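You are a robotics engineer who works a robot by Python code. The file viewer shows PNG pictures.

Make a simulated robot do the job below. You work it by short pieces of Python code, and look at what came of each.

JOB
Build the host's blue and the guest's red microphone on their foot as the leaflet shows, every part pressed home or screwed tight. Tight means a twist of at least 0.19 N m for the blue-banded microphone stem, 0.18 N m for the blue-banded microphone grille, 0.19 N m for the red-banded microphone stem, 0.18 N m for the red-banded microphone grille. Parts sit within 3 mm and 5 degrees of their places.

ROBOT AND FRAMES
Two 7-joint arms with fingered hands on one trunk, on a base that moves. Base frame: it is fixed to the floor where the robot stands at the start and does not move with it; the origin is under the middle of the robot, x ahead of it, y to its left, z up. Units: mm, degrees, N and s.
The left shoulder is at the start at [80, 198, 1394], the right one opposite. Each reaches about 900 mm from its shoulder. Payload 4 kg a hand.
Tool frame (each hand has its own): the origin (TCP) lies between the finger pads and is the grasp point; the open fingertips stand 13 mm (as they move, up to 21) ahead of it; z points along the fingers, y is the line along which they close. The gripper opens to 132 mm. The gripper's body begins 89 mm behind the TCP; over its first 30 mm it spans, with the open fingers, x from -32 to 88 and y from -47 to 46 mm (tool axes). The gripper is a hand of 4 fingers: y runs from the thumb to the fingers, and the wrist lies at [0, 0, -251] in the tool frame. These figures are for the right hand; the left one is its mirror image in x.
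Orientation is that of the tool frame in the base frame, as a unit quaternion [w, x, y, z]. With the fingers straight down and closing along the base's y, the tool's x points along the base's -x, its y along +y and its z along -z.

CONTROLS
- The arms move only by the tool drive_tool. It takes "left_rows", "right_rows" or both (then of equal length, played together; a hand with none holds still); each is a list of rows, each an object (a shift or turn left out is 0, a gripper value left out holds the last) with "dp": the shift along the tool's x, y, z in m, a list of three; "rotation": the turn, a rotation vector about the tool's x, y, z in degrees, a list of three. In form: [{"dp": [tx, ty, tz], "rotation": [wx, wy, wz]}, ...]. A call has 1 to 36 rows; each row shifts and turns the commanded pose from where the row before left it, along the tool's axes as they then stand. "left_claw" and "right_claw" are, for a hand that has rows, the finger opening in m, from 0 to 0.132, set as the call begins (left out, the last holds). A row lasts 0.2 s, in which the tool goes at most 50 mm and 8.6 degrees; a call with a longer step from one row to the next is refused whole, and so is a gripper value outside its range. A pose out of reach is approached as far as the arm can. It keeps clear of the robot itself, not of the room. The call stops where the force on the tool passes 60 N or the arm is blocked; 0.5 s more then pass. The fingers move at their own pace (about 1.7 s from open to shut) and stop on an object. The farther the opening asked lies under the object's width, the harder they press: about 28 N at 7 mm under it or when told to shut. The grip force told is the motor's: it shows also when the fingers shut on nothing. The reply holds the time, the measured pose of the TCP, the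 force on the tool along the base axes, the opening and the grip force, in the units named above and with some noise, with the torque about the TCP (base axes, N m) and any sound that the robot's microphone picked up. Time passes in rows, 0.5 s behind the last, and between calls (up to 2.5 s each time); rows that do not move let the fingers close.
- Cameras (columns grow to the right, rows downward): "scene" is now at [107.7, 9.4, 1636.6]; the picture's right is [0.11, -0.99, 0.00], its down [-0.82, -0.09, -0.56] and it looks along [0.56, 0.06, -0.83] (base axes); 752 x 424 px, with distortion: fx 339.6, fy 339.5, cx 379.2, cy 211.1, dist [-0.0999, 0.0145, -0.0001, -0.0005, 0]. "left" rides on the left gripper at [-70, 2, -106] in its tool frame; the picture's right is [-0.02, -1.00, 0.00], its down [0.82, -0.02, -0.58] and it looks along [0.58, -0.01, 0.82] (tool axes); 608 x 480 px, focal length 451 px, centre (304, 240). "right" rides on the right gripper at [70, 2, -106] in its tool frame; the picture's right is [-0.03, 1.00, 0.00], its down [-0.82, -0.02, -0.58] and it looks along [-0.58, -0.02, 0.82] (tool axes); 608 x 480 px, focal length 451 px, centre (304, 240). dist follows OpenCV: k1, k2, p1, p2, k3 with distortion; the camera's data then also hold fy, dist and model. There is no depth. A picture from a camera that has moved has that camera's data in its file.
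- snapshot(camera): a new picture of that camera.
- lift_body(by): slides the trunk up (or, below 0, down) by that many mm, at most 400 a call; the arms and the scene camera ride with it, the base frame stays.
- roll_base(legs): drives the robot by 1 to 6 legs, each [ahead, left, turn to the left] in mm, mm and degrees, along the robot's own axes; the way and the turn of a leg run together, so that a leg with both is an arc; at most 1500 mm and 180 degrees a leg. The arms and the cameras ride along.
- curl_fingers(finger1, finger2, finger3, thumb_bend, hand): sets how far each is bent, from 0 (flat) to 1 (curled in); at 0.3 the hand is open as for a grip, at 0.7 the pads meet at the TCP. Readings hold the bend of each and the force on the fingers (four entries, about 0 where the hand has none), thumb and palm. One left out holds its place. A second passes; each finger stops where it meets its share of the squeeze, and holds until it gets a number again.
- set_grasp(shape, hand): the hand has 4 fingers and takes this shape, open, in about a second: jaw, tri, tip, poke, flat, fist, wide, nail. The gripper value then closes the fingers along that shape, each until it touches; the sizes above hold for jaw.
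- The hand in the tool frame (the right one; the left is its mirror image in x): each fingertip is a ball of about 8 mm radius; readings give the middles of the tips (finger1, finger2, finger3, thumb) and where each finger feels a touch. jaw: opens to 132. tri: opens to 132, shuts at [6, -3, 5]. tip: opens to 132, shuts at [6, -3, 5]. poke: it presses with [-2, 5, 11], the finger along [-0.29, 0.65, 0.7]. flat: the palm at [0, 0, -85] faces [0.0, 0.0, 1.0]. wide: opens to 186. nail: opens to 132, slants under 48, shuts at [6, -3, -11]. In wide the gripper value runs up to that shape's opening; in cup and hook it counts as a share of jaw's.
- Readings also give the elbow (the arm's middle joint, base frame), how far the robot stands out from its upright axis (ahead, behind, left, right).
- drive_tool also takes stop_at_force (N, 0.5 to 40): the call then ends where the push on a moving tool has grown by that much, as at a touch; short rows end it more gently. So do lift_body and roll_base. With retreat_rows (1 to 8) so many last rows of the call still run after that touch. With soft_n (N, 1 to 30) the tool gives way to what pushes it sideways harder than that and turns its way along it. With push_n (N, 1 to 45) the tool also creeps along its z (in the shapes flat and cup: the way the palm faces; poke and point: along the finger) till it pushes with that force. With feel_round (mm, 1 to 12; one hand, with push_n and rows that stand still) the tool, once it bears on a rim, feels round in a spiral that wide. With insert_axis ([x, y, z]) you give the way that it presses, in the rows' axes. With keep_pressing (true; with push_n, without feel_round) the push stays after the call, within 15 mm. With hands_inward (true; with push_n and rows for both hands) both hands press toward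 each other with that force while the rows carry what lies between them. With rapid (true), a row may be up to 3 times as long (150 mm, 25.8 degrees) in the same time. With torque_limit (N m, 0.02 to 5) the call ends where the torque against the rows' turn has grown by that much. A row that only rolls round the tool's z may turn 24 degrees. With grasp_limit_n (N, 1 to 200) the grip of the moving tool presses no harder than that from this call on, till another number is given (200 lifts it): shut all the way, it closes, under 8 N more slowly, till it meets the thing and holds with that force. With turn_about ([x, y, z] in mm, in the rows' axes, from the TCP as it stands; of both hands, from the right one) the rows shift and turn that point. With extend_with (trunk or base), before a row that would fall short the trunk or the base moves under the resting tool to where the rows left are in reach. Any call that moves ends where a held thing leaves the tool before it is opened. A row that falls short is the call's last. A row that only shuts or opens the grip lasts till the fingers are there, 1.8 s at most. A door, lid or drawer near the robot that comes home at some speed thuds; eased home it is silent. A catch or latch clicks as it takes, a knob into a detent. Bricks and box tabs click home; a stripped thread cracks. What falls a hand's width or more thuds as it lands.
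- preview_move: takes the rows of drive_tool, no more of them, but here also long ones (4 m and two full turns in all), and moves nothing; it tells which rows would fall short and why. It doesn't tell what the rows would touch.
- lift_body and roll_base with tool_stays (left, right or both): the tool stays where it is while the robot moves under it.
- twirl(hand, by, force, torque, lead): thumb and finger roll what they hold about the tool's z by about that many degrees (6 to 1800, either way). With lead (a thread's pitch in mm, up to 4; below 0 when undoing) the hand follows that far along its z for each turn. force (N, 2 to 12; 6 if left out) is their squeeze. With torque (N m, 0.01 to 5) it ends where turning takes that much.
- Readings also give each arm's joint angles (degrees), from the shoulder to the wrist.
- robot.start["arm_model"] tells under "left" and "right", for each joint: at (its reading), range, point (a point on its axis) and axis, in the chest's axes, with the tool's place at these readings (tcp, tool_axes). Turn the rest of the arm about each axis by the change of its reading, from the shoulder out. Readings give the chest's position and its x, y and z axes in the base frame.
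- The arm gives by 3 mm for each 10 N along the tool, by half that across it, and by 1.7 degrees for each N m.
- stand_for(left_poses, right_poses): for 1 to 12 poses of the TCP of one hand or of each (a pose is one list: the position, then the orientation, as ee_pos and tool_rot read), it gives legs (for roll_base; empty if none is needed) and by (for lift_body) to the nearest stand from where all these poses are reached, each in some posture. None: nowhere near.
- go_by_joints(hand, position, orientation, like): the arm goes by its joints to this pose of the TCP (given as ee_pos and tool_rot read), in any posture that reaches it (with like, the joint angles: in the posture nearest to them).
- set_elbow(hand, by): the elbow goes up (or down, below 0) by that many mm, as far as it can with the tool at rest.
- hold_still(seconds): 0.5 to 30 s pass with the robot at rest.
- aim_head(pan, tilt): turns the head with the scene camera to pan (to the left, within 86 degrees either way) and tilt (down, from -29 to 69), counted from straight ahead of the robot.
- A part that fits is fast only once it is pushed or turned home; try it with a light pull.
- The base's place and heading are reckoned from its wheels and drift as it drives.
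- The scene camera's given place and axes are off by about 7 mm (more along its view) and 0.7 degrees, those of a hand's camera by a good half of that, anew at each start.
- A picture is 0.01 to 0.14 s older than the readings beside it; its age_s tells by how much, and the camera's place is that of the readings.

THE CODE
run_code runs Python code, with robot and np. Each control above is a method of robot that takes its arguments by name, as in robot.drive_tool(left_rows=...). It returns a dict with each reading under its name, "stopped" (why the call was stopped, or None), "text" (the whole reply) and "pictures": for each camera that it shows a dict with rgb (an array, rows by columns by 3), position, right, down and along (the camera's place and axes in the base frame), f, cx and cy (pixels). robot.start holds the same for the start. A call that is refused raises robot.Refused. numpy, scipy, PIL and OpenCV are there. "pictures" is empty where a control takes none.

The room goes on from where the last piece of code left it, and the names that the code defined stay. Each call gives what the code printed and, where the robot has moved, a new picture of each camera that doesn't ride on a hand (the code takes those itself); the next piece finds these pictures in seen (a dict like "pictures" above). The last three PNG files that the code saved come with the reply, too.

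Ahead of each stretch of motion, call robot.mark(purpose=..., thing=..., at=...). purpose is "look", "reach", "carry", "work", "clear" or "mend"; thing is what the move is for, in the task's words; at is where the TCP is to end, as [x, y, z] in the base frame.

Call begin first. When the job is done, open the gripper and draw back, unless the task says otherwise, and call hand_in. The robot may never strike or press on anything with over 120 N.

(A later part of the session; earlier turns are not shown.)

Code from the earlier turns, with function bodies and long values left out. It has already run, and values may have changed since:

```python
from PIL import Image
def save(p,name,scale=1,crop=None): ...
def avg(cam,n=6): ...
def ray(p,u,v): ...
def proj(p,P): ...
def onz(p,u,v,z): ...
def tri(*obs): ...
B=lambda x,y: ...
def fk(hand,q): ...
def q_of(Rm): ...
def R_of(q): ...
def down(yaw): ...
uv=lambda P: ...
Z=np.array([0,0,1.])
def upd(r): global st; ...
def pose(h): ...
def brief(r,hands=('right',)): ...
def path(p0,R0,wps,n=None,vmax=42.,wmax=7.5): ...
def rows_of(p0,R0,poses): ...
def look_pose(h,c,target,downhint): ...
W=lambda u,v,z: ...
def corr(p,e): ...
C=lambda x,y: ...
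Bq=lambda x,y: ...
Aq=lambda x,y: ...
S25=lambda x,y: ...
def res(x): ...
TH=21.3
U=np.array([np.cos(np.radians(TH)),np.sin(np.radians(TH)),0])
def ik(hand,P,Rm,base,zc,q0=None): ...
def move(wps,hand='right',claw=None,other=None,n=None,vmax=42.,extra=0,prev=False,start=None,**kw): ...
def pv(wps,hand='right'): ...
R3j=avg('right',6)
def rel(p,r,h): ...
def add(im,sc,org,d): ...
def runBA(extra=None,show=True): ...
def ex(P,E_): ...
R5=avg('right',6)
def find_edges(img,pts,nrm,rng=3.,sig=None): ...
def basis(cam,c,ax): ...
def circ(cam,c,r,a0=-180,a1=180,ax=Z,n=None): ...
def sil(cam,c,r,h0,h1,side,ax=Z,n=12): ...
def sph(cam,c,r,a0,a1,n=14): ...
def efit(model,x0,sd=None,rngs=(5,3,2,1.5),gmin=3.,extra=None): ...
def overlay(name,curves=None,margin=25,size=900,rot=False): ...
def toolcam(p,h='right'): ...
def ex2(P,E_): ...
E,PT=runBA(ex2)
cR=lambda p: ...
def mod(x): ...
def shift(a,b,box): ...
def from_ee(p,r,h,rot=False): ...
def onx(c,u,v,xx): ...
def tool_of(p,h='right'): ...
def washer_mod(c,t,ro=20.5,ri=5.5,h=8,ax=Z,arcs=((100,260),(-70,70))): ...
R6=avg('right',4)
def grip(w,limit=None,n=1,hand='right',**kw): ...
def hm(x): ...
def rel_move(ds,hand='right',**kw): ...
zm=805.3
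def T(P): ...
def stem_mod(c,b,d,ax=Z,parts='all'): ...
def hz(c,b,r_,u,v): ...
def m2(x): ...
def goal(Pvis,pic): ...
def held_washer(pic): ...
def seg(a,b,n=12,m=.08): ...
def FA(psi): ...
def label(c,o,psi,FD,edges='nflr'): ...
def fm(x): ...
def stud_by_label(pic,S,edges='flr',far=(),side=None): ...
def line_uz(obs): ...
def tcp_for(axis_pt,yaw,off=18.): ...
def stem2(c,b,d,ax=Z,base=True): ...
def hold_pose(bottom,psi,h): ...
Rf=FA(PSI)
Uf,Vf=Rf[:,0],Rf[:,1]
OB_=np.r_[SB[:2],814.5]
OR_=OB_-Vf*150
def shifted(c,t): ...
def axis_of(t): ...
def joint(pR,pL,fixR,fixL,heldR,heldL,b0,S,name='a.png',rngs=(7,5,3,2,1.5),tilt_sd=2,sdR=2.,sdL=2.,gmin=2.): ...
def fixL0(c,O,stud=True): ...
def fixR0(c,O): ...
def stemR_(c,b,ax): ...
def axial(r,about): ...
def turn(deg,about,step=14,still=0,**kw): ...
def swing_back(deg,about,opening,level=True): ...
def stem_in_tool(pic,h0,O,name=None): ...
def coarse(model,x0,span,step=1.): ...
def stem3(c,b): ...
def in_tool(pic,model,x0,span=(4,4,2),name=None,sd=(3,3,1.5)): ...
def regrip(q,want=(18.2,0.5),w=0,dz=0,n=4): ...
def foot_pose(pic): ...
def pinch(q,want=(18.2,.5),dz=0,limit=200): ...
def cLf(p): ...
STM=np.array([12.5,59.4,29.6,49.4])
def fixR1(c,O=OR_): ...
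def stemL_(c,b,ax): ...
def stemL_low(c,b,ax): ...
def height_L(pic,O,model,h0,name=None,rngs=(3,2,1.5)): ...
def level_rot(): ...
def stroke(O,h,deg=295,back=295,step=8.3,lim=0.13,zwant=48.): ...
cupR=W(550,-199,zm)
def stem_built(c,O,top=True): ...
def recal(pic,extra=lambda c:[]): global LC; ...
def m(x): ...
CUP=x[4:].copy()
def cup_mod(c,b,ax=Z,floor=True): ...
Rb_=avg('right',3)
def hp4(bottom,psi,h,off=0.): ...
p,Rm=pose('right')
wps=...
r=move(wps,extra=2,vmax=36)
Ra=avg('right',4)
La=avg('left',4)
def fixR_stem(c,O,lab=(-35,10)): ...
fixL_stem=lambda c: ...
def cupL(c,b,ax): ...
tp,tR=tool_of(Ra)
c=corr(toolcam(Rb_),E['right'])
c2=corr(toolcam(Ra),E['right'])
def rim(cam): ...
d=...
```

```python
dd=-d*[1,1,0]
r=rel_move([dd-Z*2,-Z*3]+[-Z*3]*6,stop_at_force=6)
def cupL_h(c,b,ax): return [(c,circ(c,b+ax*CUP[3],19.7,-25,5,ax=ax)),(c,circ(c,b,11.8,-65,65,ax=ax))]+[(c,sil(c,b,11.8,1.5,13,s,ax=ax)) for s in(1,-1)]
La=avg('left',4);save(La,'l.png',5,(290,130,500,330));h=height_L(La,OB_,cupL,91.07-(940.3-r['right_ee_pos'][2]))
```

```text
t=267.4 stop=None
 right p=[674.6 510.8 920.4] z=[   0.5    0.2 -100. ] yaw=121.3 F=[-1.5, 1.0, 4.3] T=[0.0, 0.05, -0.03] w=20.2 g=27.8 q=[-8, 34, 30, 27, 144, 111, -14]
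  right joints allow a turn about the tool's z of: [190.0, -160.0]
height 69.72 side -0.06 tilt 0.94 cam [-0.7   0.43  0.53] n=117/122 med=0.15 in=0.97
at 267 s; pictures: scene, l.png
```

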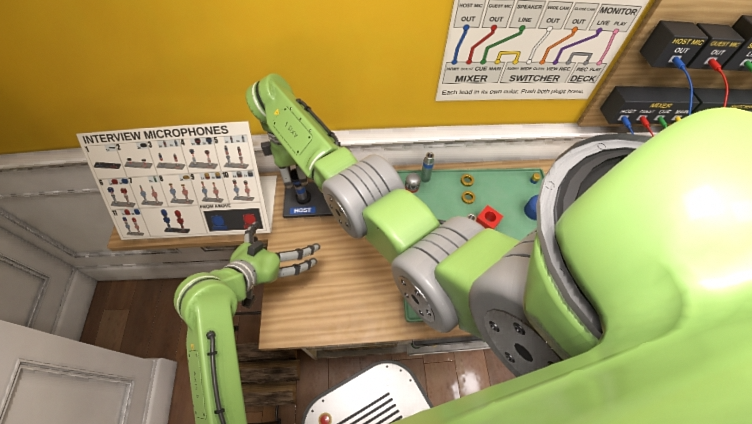

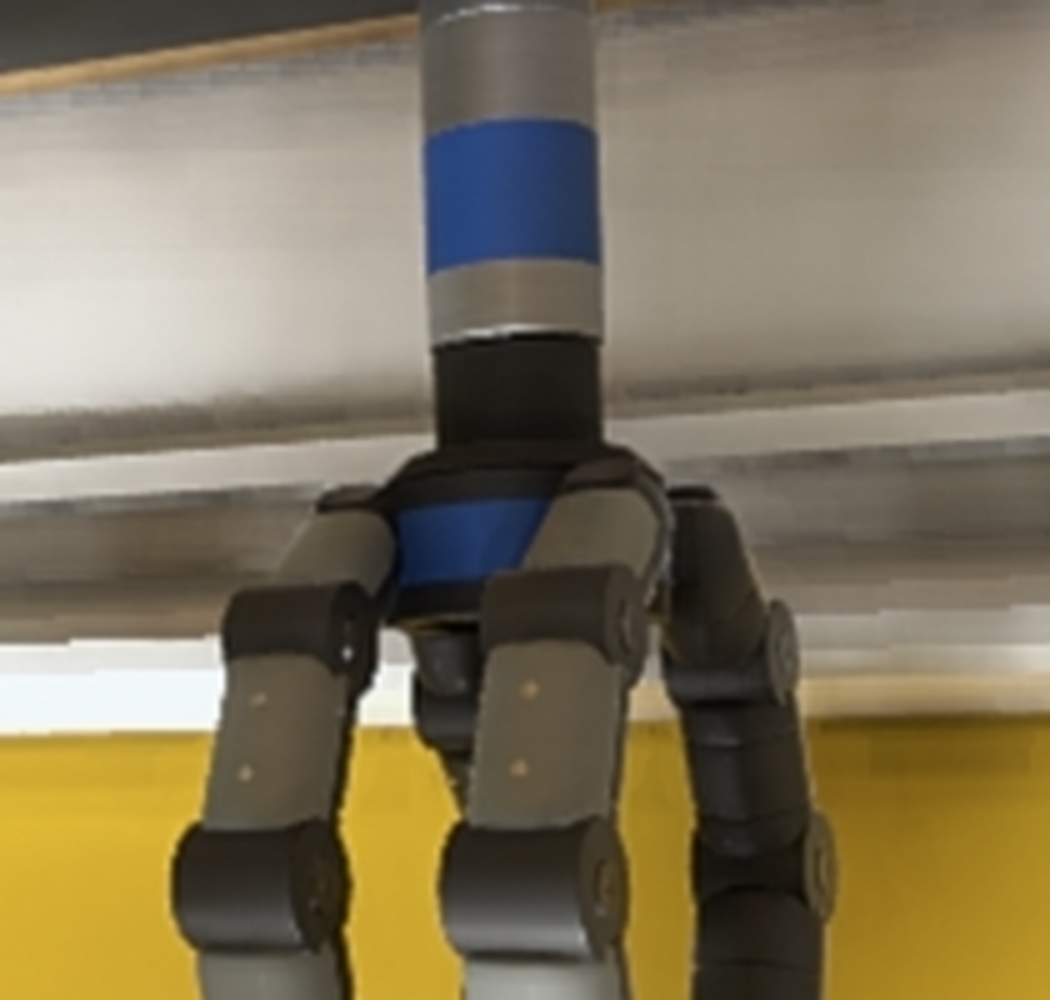

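```python
def press(F,n=6,**kw):
    r=upd(robot.drive_tool(right_rows=[{'dp':[0,0,0]}]*n,push_n=F,**kw));brief(r);print('  mean',r.get('right_mean force'));return r
robot.mark(purpose='work',thing='press the blue cup home')
r=press(20)
La=avg('left',4);h=height_L(La,OB_,cupL,69.7)
r=rel_move([Z*1.5]*4+[Z*0]*2);print(r.get('right_mean force'))
La=avg('left',4);h=height_L(La,OB_,cupL,70.5)
```

```text
t=268.8 stop=None
 right p=[675.3 511.5 919.3] z=[   0.2    0.3 -100. ] yaw=121.4 F=[-5.0, -5.9, 19.5] T=[-0.12, 0.27, 0.04] w=20.3 g=28.0 q=[-7, 36, 28, 26, 145, 109, -13]
  right joints allow a turn about the tool's z of: [190.0, -160.0] | heard: snap
  mean [-3.63, -3.94, 16.0]
height 69.75 side 0.18 tilt 0.28 cam [-1.62 -0.61  1.5 ] n=119/122 med=0.14 in=1.00
t=270.1 stop=None
 right p=[675.3 511.5 919.3] z=[   0.1    0.2 -100. ] yaw=121.4 F=[-2.0, -2.4, 9.9] T=[-0.04, 0.18, 0.03] w=20.3 g=27.3 q=[-7, 35, 29, 27, 144, 110, -13]
  right joints allow a turn about the tool's z of: [190.0, -160.0]
[-2.4, -2.46, 10.19]
height 69.87 side 0.06 tilt 0.79 cam [-0.81  0.46  0.76] n=117/122 med=0.13 in=0.97
at 270 s; pictures: scene
```

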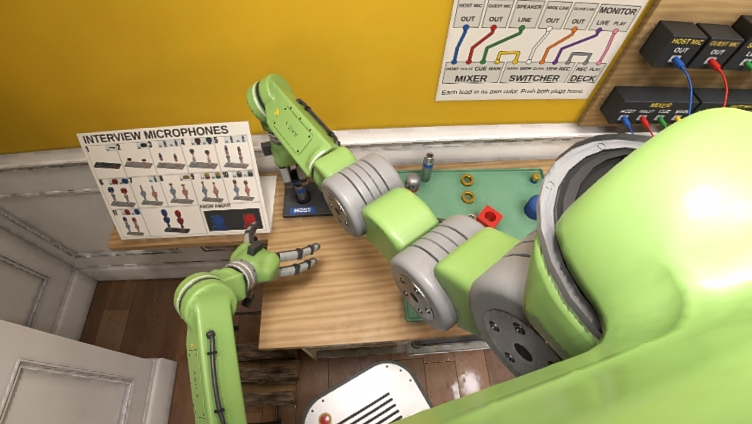

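```python
r=rel_move([Z*2.2]*4+[Z*0]*2);print(r.get('right_mean force'))
La=avg('left',4);h=height_L(La,OB_,cupL,70.5)
```

```text
t=271.4 stop=None
 right p=[675.2 511.3 919.6] z=[   0.3    0.1 -100. ] yaw=121.3 F=[-0.3, 5.0, -5.0] T=[0.09, 0.07, -0.03] w=20.6 g=27.7 q=[-7, 33, 31, 28, 144, 111, -14]
  right joints allow a turn about the tool's z of: [190.0, -160.0]
[-0.17, 4.49, -5.93]
height 69.96 side -0.04 tilt 0.12 cam [-0.65  1.42  0.16] n=117/122 med=0.12 in=0.93
at 271 s; pictures: scene
```

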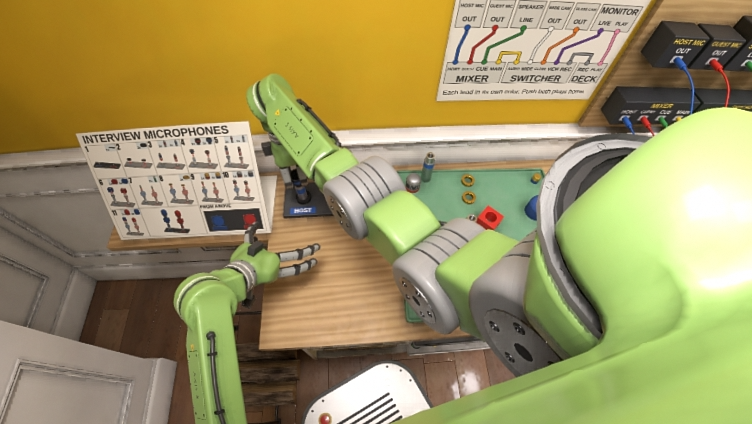

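```python
def go(wps,**kw):
    p0,R0_=pose('right');t=robot.preview_move(right_rows=rows_of(p0,R0_,path(p0,R0_,wps,vmax=kw.get('vmax',42.))))['text'].split('\n')[0]
    assert t.startswith('every row'),t
    return move(wps,**kw)
robot.mark(purpose='clear',thing='blue cup')
r=grip(41)
robot.mark(purpose='reach',thing='red cup',at=(cupR+Z*35).tolist())
p,Rm=pose('right');Dg=down(TH+48)
r=go([(p+Z*30,Rm),(W(780,130,958),down(TH+88)),(W(670,-70,945),down(TH+62)),(cupR+Z*118+U*15,Dg),(cupR+Z*95,Dg)],extra=2)
Ra=avg('right',4);La=avg('left',4);save(Ra,'r.png',2);save(La,'l.png',4,(150,50,450,300));Lref3=La
def cup_full(c,b,ax=Z):
    ro,ri,H,b0,b1,rn,hf=CUP
    return [(c,circ(c,b+ax*H,ro-.25,85,275,ax=ax)),(c,circ(c,b+ax*H,ri,90,270,ax=ax)),(c,circ(c,b+ax*b0,ro-.25,-45,45,ax=ax)),(c,circ(c,b+ax*b1,ro-.25,-45,45,ax=ax))]
q,x=in_tool(Ra,cup_full,cupR,span=(5,5,1),name='a.png',sd=(3,3,.7))
```

```text
t=273.2 stop=None
 right p=[675.  508.8 920.3] z=[   0.5   -0.3 -100. ] yaw=121.3 F=[-0.1, -0.6, -0.2] T=[0.0, -0.01, 0.01] w=41.6 g=0.0 q=[-8, 33, 31, 28, 144, 111, -14]
  right joints allow a turn about the tool's z of: [190.0, -160.0]
  tips [[18.7, 28.9, 5.0], [-17.9, 28.1, 5.4], [-17.9, -29.4, 5.8], [18.2, -28.8, 5.6]] ff [0.0, 0.0, 0.0, 0.1, 0.0, 0.0] []
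t=278.1 stop=None
 right p=[585.4  15.8 899.8] z=[  -0.1    0.4 -100. ] yaw=69.5 F=[-0.7, 0.4, 0.4] T=[0.0, -0.01, -0.01] w=41.6 g=0.1 q=[55, -43, 52, 98, 129, 137, -40]
  right joints allow a turn about the tool's z of: [230.0, -110.0]
seen at [584.82  16.48 807.92] in tool [-1.11  1.31 92.98] n=76/76 med=0.18 in=0.99
at 278 s; pictures: scene, r.png, l.png, a.png
```

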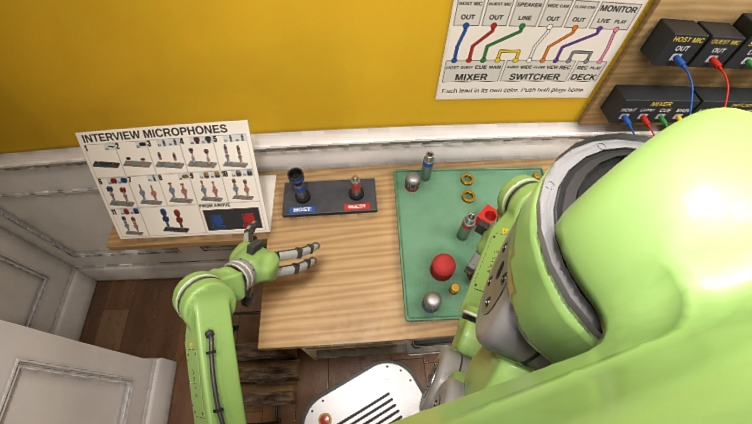

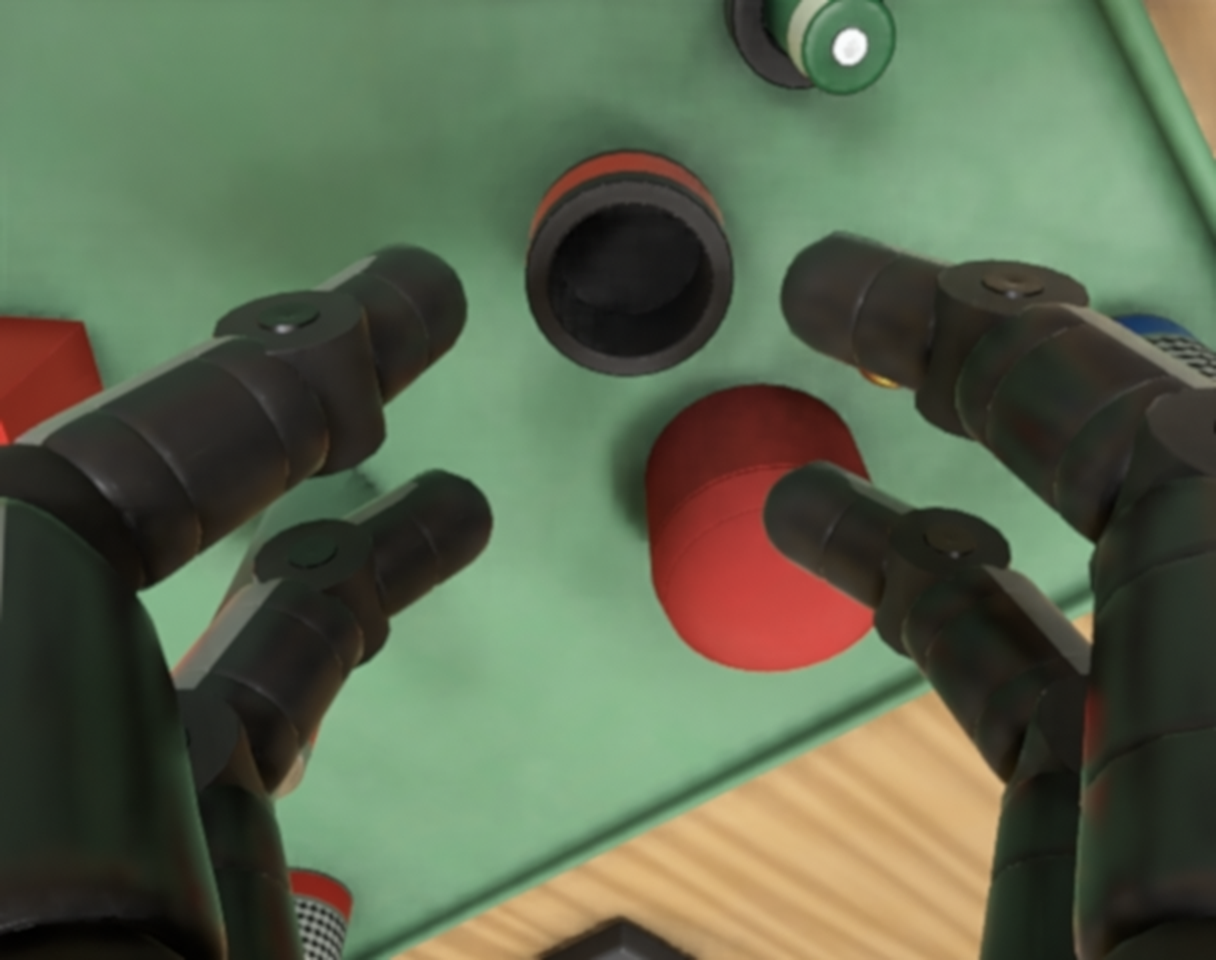

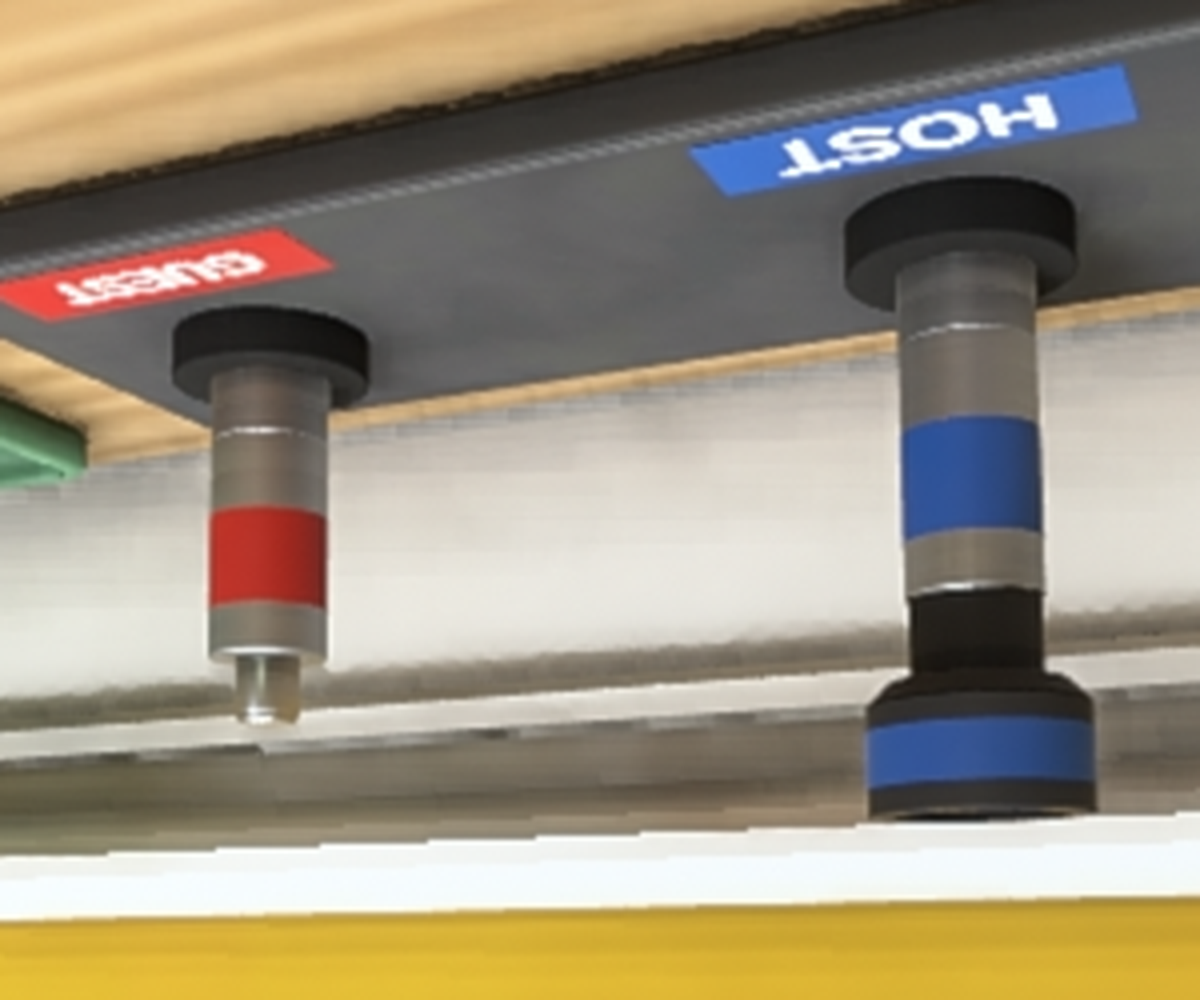

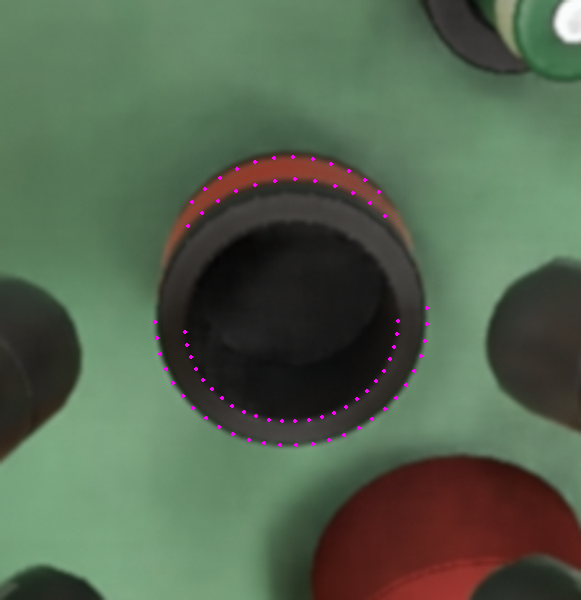

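```python
recal(Lref3);c=cLf(Lref3);b=OB_+Z*69.8
def m(x):
    ro,H,b0,b1,rn,sv=x;bb=b+Vf*sv
    return [(c,circ(c,bb+Z*b0,ro,-65,65)),(c,circ(c,bb+Z*b1,ro,-65,65)),(c,circ(c,bb+Z*H,ro,110,250))]+[(c,sil(c,bb,ro,23,37,s)) for s in(1,-1)]+[(c,sil(c,bb,rn,2,13,s)) for s in(1,-1)]
xx=efit(m,[19.7,38.5,23.5,34,11.8,0],rngs=(3,2,1.5),gmin=2);print(xx,efit.q)
CUP[0]=xx[0]+.25;CUP[2:6]=xx[1:5]
q,x=in_tool(Ra,cup_full,cupR,span=(3,3,1),sd=(3,3,.7));cupR=np.r_[x[:2],zm];Rcup=Ra
c=cR(Ra);tp,tR=tool_of(Ra)
def base_center(c,u,v,r_):
    b=onz(c,u,v,zm);dd=(b-c['position'])*[1,1,0];return b+dd/np.linalg.norm(dd)*r_
f=base_center(c,765/2,384/2,29)
xf=efit(lambda x:[(c,circ(c,np.r_[x[:2],zm],x[2],-70,70)),(c,sil(c,np.r_[x[:2],zm],x[2],5,28,-1))],[*f[:2],29],rngs=(5,3,2));print('foamR',xf,uv(np.r_[xf[:2],0]),tR.T@(np.r_[xf[:2],zm]-cupR),efit.q);foamR=np.r_[xf[:2],zm]
batA=onz(c,850/2,46/2,zm+51);print('batA',uv(batA),tR.T@(batA-cupR))
```

```text
recal [-0.07  0.23 -0.51 -0.02  0.03 -0.01] n=224/228 med=0.13 in=0.98
[19.67 38.48 23.69 33.97 11.72  0.1 ] n=104/104 med=0.08 in=0.98
seen at [584.84  16.52 807.8 ] in tool [-1.15  1.31 93.11] n=76/76 med=0.20 in=0.97
code25:25: RuntimeWarning: invalid value encountered in arccos
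  c=np.array(c,float);e1,e2,D=basis(cam,c,ax);a=np.arccos(r/D)*side
foamR [580.2   97.16  28.26] [ 575.86 -120.23    0.  ] [-73.87  32.68   0.28] n=19/32 med=0.09 in=0.79
batA [ 498.   -205.64  856.3 ] [ 41.55  33.76 -51.05]
at 278 s; pictures: none, as the robot has not moved
```

```python
Dg=down(TH+42);g=goal(np.r_[x[:2],x[2]+34],Ra)
r=move([(g,Dg)],vmax=20,extra=1)
Ra=avg('right',3);q,x=in_tool(Ra,cup_mod,x,span=(3,3,2),name='a.png')
r=pinch(q,want=(-0.3,0.3))
assert min(np.array(r['right_finger forces'])[[0,1,2,4]])>3
robot.mark(purpose='carry',thing='red cup onto the red-banded stem',at=hp4(OR_+Z*70,55,34)[0].tolist())
p,Rm=pose('right')
wps=[(p+Z*30,Rm),(p+Z*75+U*8,Rm),hp4(W(620,-130,897),46,34),hp4(W(730,-10,912),51,34),hp4(OR_+Z*103,55,34),hp4(OR_+Z*93,55,34)]
r=go(wps,extra=2,vmax=36)
Ra=avg('right',4);La=avg('left',4);save(Ra,'r.png',2);save(La,'l.png',5,(130,130,330,330))
```

```text
t=279.2 stop=None
 right p=[584.1  17.6 840.9] z=[  -0.3   -0.2 -100. ] yaw=63.1 F=[-0.6, -0.2, -1.5] T=[-0.01, -0.01, 0.02] w=41.6 g=0.0 q=[54, -37, 40, 97, 137, 123, -24]
  right joints allow a turn about the tool's z of: [200.0, -150.0]
seen at [584.34  17.39 806.66] in tool [ 0.3   1.25 34.54] n=67/69 med=0.49 in=0.63
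t=281.1 stop=None
 right p=[583.1  16.1 840.6] z=[  -0.3   -0.2 -100. ] yaw=63.1 F=[0.0, 0.1, 0.5] T=[-0.01, -0.01, -0.01] w=19.2 g=27.6 q=[54, -37, 40, 97, 137, 123, -24]
  right joints allow a turn about the tool's z of: [200.0, -150.0]
  ff [23.4, 24.2, 21.3, 0.0, 23.3, 0.0] [[18.2, 15.2, 3.2], [-17.8, 15.1, 3.9], [-18.1, -13.6, 3.7], [19.9, -14.9, 4.2]]
t=284.9 stop=None
 right p=[729.  372.2 941.7] z=[   0.4    0.1 -100. ] yaw=76.2 F=[0.2, 0.2, 0.4] T=[-0.01, -0.02, 0.01] w=19.2 g=27.8 q=[7, 18, 31, 59, 128, 137, 1]
  right joints allow a turn about the tool's z of: [170.0, -180.0]
at 285 s; pictures: scene, a.png, r.png, l.png
```

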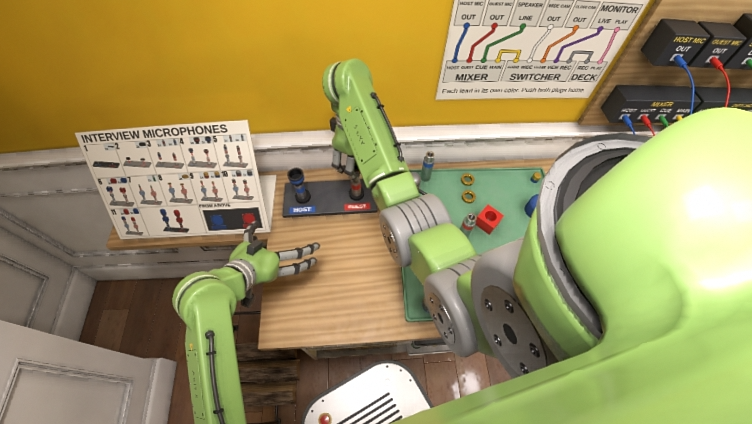

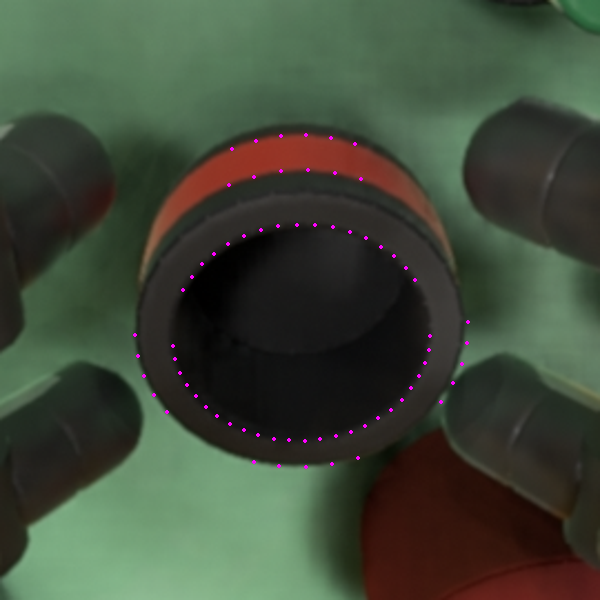

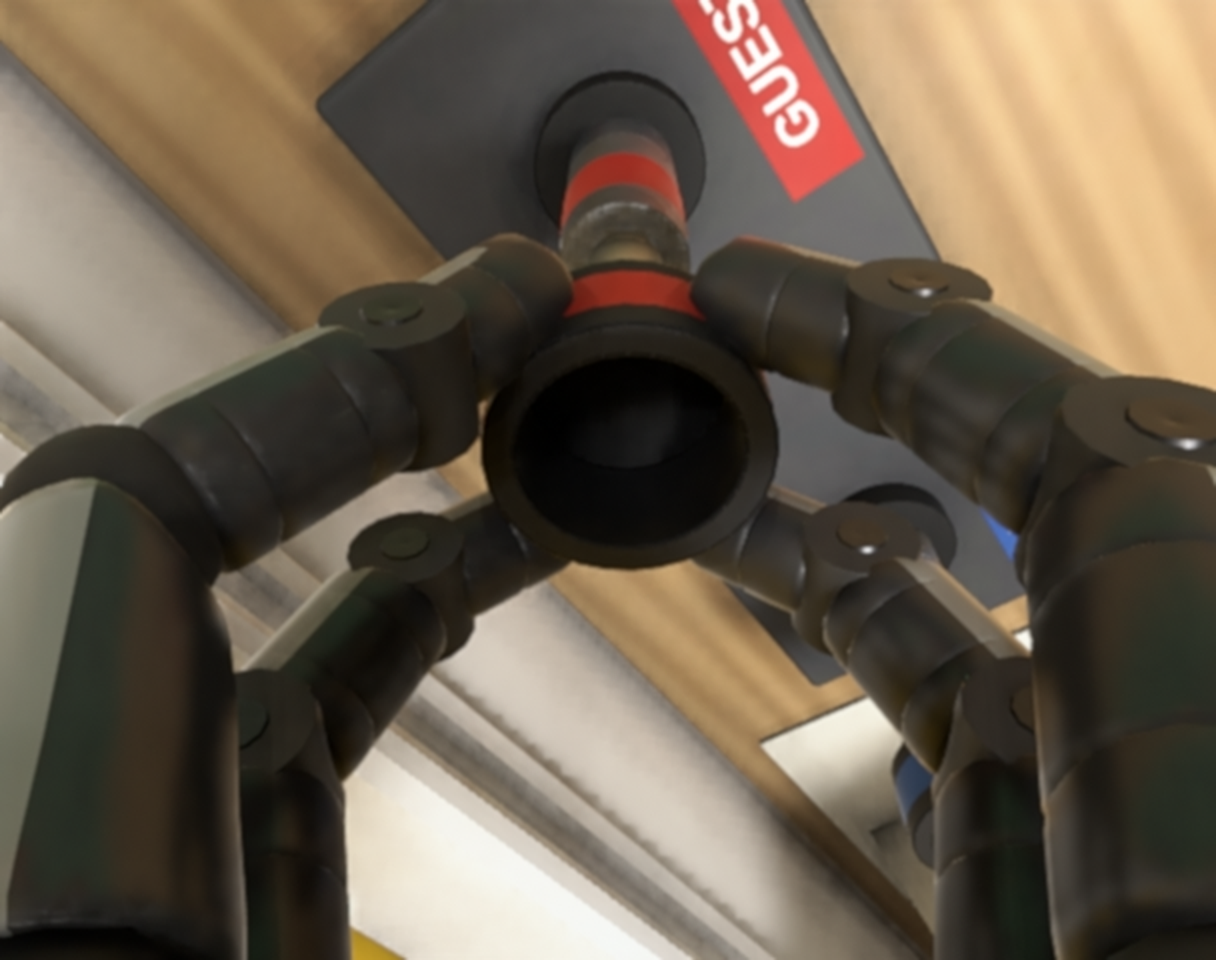

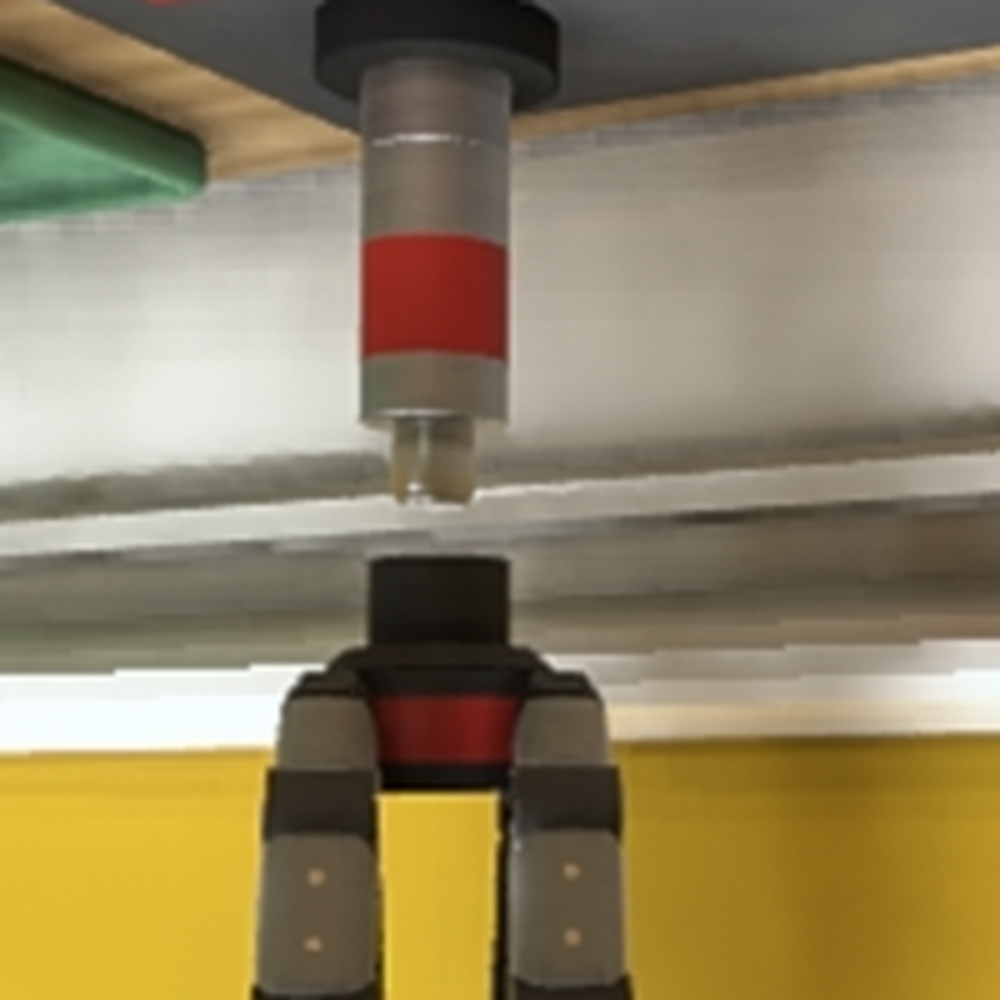

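```python
def fixR_red(c,O=OR_,lab=(-8,35)):
    P=lambda a,b,z=.1:O+Rf@[a,b,z];b=O+Z*10
    return [(c,seg(P(-30,lab[0]),P(-30,lab[1]))),(c,seg(P(-50,max(lab[0],5)),P(-50,lab[1]))),(c,seg(P(-30,35.05),P(-50,35.05),8)),(c,circ(c,b+Z*STM[2],12.45,-55,55)),(c,circ(c,b+Z*STM[3],12.45,-55,55))]+[(c,sil(c,b,12.45,28,56,s)) for s in(1,-1)]
tp,tR=tool_of(Ra)
d,ax=joint(Ra,La,fixR_red,fixL_stem,lambda c,b,ax:cup_mod(c,b,ax),cupL,tp+tR@[-.3,.3,34],OR_,sdL=.7,tilt_sd=.03,rngs=(6,4,3,2,1.5))
```

```text
camR [-0.74  0.55  0.04] camL [ 0.    0.17 -0.09] | held rel. to axis (u,v,z): [ 0.4   1.24 92.91] tilt [ 0. -0.] n=420/425 med=0.16 in=0.88
in tool [-0.14  0.54 33.88]
at 285 s; pictures: a.png
```

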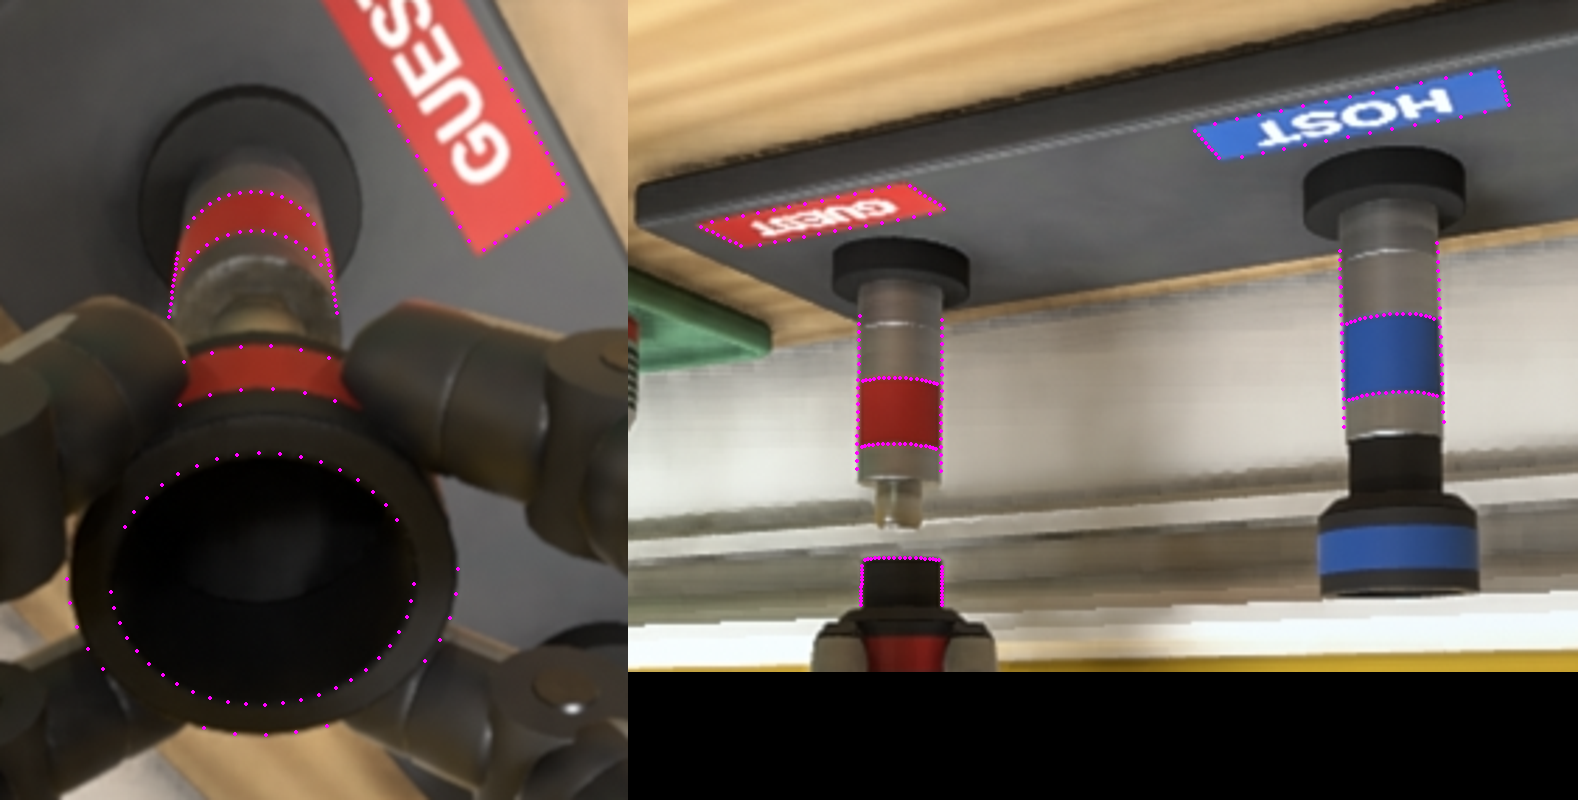

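```python
dd=-d*[1,1,0];z0=r['right_ee_pos'][2]
r=rel_move([dd-Z*3]+[-Z*3]*7,stop_at_force=6)
La=avg('left',3);h=height_L(La,OR_,cupL,92.9-(z0-r['right_ee_pos'][2]))
if h<73:
    robot.mark(purpose='work',thing='press the red cup home')
    r=press(19,soft_n=2)
    La=avg('left',3);h=height_L(La,OR_,cupL,69.7)
save(La,'l.png',5,(130,130,330,330))
```

```text
t=286.6 stop=stopped in row 6 (right hand): the force on the tool changed by as much as was asked; the commanded pose now lies on the row's line, as far along as the tool got
 right p=[728.3 370.9 929.7] z=[   0.     0.3 -100. ] yaw=76.2 F=[-2.0, 1.7, -1.5] T=[0.06, 0.09, 0.0] w=19.2 g=27.7 q=[7, 18, 29, 59, 130, 135, 3]
  right joints allow a turn about the tool's z of: [170.0, -180.0] | stopped in row 6 (right hand): the force on the tool changed by as much as was asked; the commanded pose now lies on the row's line, as far along as the tool got
height 80.43 side 0.15 tilt 0.47 cam [-0.    0.62 -0.2 ] n=118/122 med=0.18 in=0.98
at 287 s; pictures: scene, l.png
```

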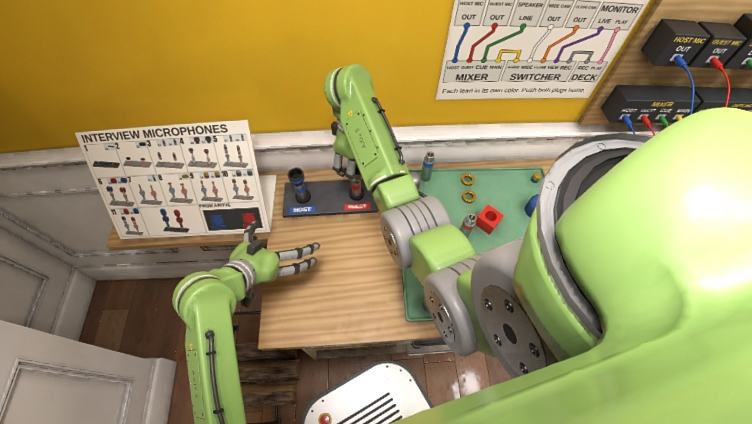

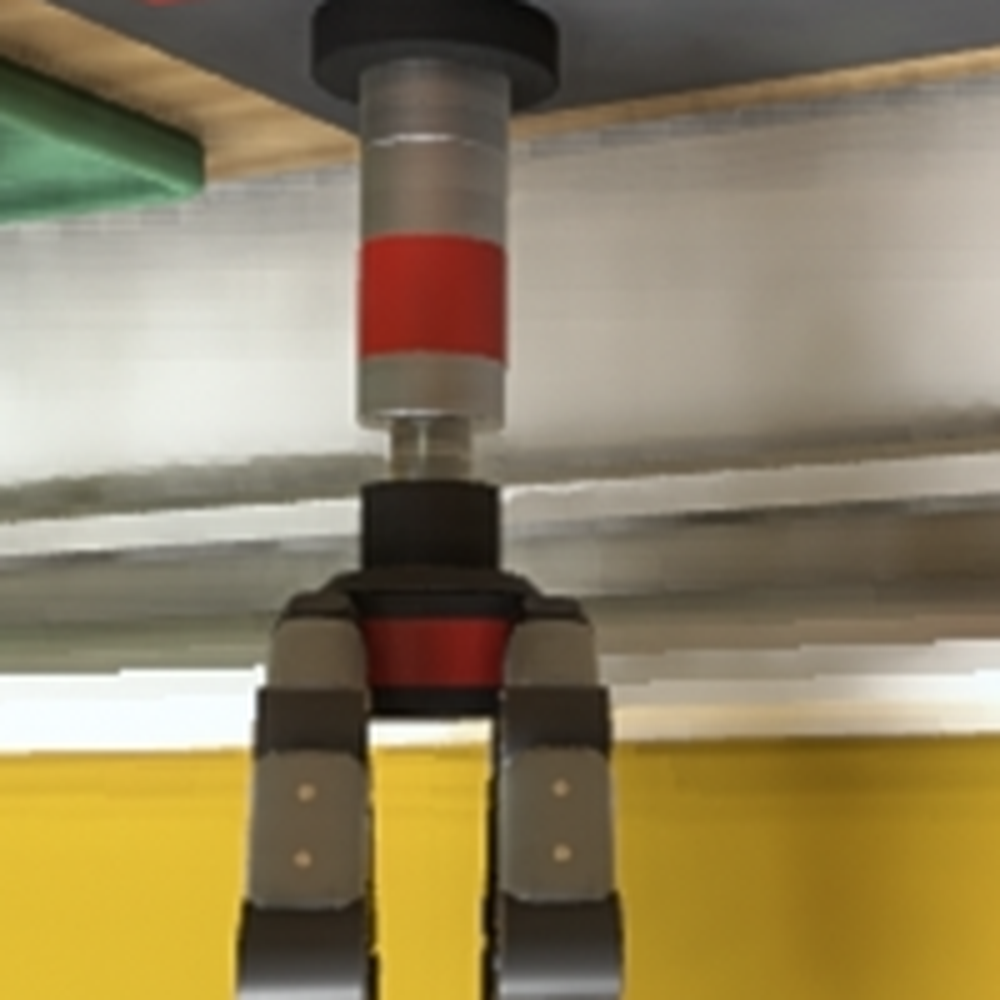

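```python
robot.mark(purpose='work',thing='press the red cup home')
r=press(18,n=9,soft_n=2)
La=avg('left',3);h=height_L(La,OR_,cupL,80.4-(929.7-r['right_ee_pos'][2]));save(La,'l.png',5,(130,130,330,330))
```

```text
t=288.9 stop=None
 right p=[729.1 370.  919.3] z=[   0.     0.3 -100. ] yaw=76.4 F=[-0.6, -0.4, 18.0] T=[0.03, 0.17, 0.02] w=19.3 g=27.8 q=[7, 19, 27, 59, 132, 132, 5]
  right joints allow a turn about the tool's z of: [170.0, -180.0] | heard: snap
  mean [-2.31, -1.15, 11.85]
height 69.77 side 0.06 tilt 0.78 cam [-0.9   0.37  0.45] n=118/122 med=0.13 in=0.96
at 289 s; pictures: scene, l.png
```

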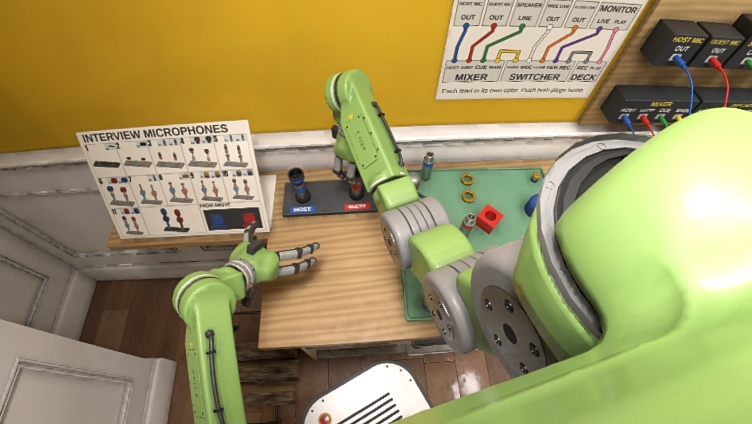

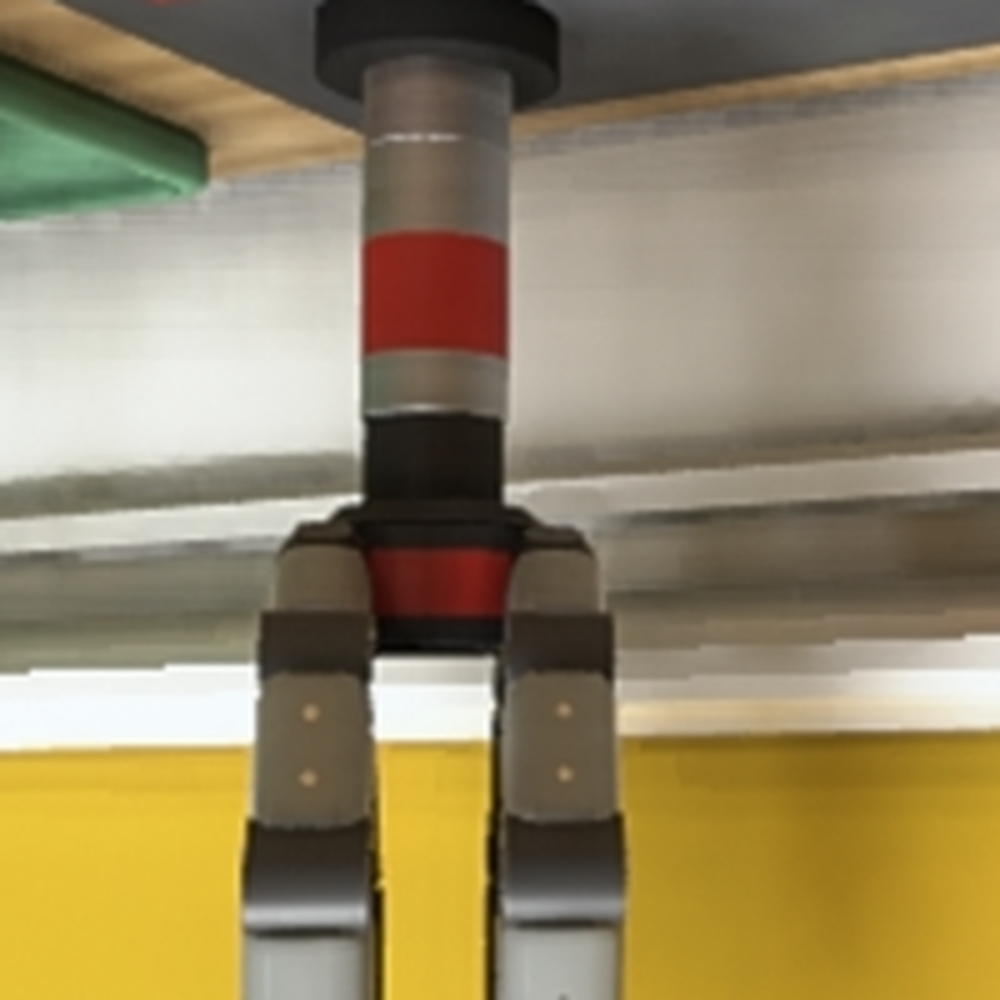

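```python
r=rel_move([Z*2.2]*5+[Z*0]*2,soft_n=2);print(r.get('right_mean force'))
La=avg('left',3);h=height_L(La,OR_,cupL,70.5)
# body sizes from earlier views
def bodyfit():
    vs=[cR(R3j),cR(R5),cR(R6)]
    def m(x):
        ro,rt,ri,H,hs,b0,b1=x[:7];o=[]
        for i,c in enumerate(vs[:2]):
            b=x[7+3*i:10+3*i]
            o+=[(c,circ(c,b+Z*H,rt,100,260)),(c,circ(c,b+Z*H,ri)),(c,circ(c,b,ro,-55,55)),(c,circ(c,b+Z*b0,ro,-65,65)),(c,circ(c,b+Z*b1,ro,-65,65)),(c,circ(c,b+Z*hs,ro,95,125)),(c,circ(c,b+Z*hs,ro,-125,-95))]+[(c,sil(c,b,ro,b0,b1,s)) for s in(1,-1)]+[(c,sil(c,b,rt,hs+8,H-3,s,n=6)) for s in(1,-1)]
        return o
    b=[851.03,197.98,zm+1]
    x=efit(m,[14.86,11.39,7.3,103,84,64,78,*b,*b],sd=[1,1,1,3,3,3,3,2,2,.7,2,2,.7],rngs=(4,3,2,1.5),gmin=2);print(x,efit.q);overlay('a.png',size=800);return x
xb=bodyfit()
```

```text
t=290.5 stop=None
 right p=[729.1 370.  919.4] z=[   0.2    0.4 -100. ] yaw=76.3 F=[0.2, 0.8, 10.5] T=[-0.04, 0.15, -0.03] w=19.2 g=27.9 q=[7, 19, 26, 59, 132, 132, 5]
  right joints allow a turn about the tool's z of: [170.0, -190.0]
[-0.06, 0.26, 5.56]
height 69.85 side 0.46 tilt 0.76 cam [-0.91 -0.96  1.18] n=117/122 med=0.14 in=0.98
[ 14.94  11.42   7.21 102.58  82.48  63.74  77.32 853.07 197.74 806.17 851.43 198.25 807.01] n=338/340 med=0.14 in=0.93
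at 290 s; pictures: scene, a.png
```

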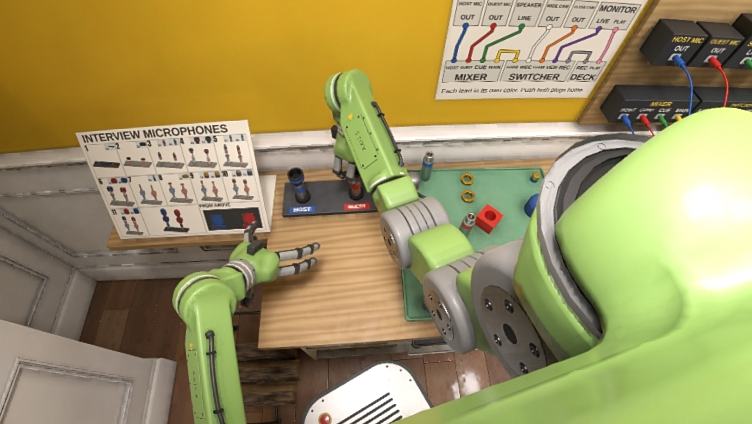

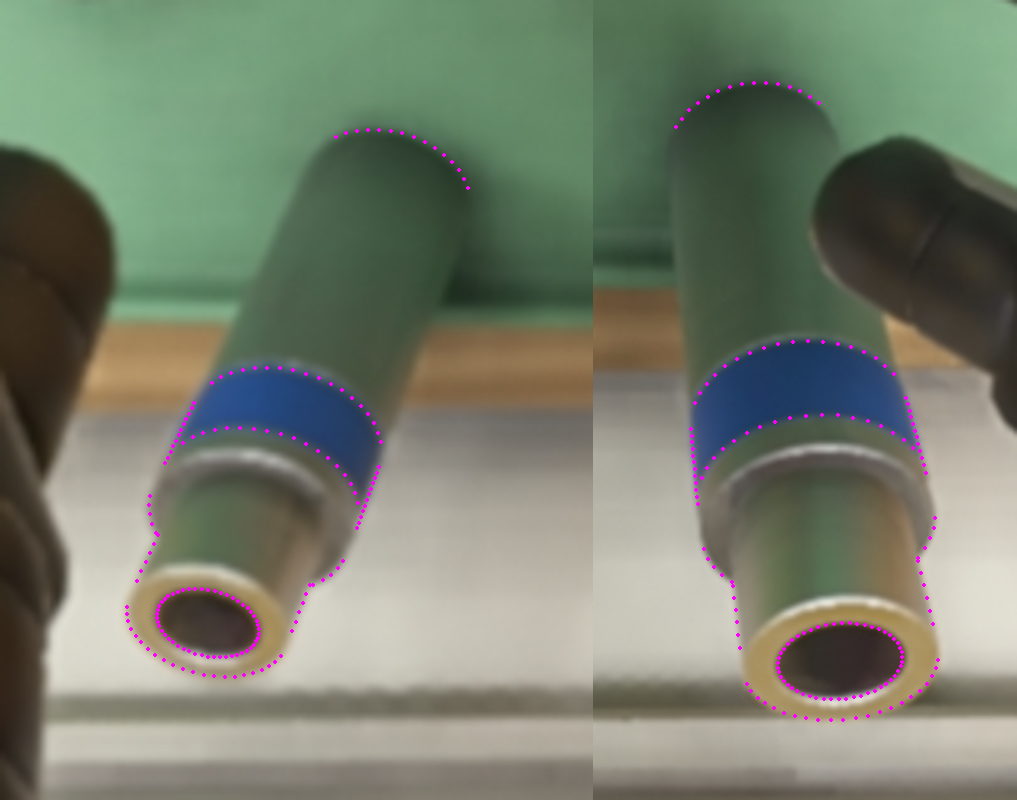

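```python
BODY=xb[:7].copy()
r=rel_move([Z*2.3]*3+[Z*0]*2);print(r.get('right_mean force'))
La=avg('left',3);h=height_L(La,OR_,cupL,70.5)
```

```text
t=291.5 stop=None
 right p=[729.2 370.1 919.4] z=[  -0.4   -0.1 -100. ] yaw=76.4 F=[-0.7, -2.4, 2.2] T=[0.02, 0.05, 0.03] w=19.2 g=28.1 q=[7, 19, 27, 59, 132, 132, 4]
  right joints allow a turn about the tool's z of: [170.0, -180.0]
[-1.35, -1.42, 2.53]
height 69.84 side 0.18 tilt 0.50 cam [0.03 0.23 0.09] n=117/122 med=0.15 in=0.98
at 292 s; pictures: scene
```

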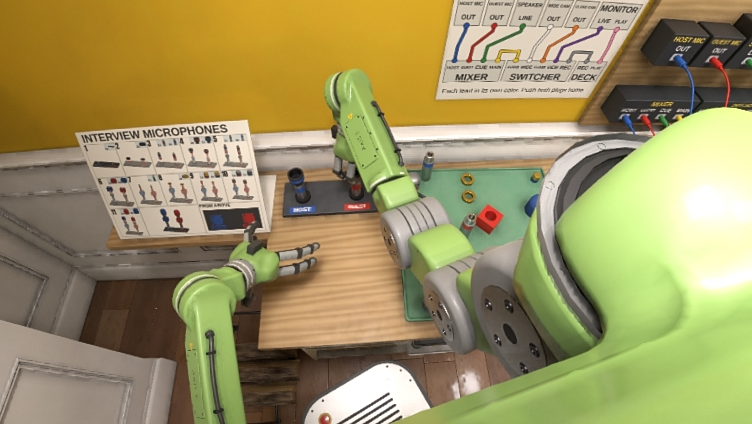

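```python
import inspect
S0=avg('scene',3);L0=avg('left',3);R0=avg('right',3)
save(S0,'a.png',2.2);save(L0,'b.png',1.6);save(R0,'c.png',1.5)
print(pose('right'),uv(pose('right')[0]))
```

```text
(array([729.2, 370.1, 919.4]), array([[-0.24, -0.97, -0.  ],
       [-0.97,  0.24, -0.  ],
       [ 0.  ,  0.  , -1.  ]])) [813.83  79.94 919.4 ]
at 292 s; pictures: a.png, b.png, c.png
```

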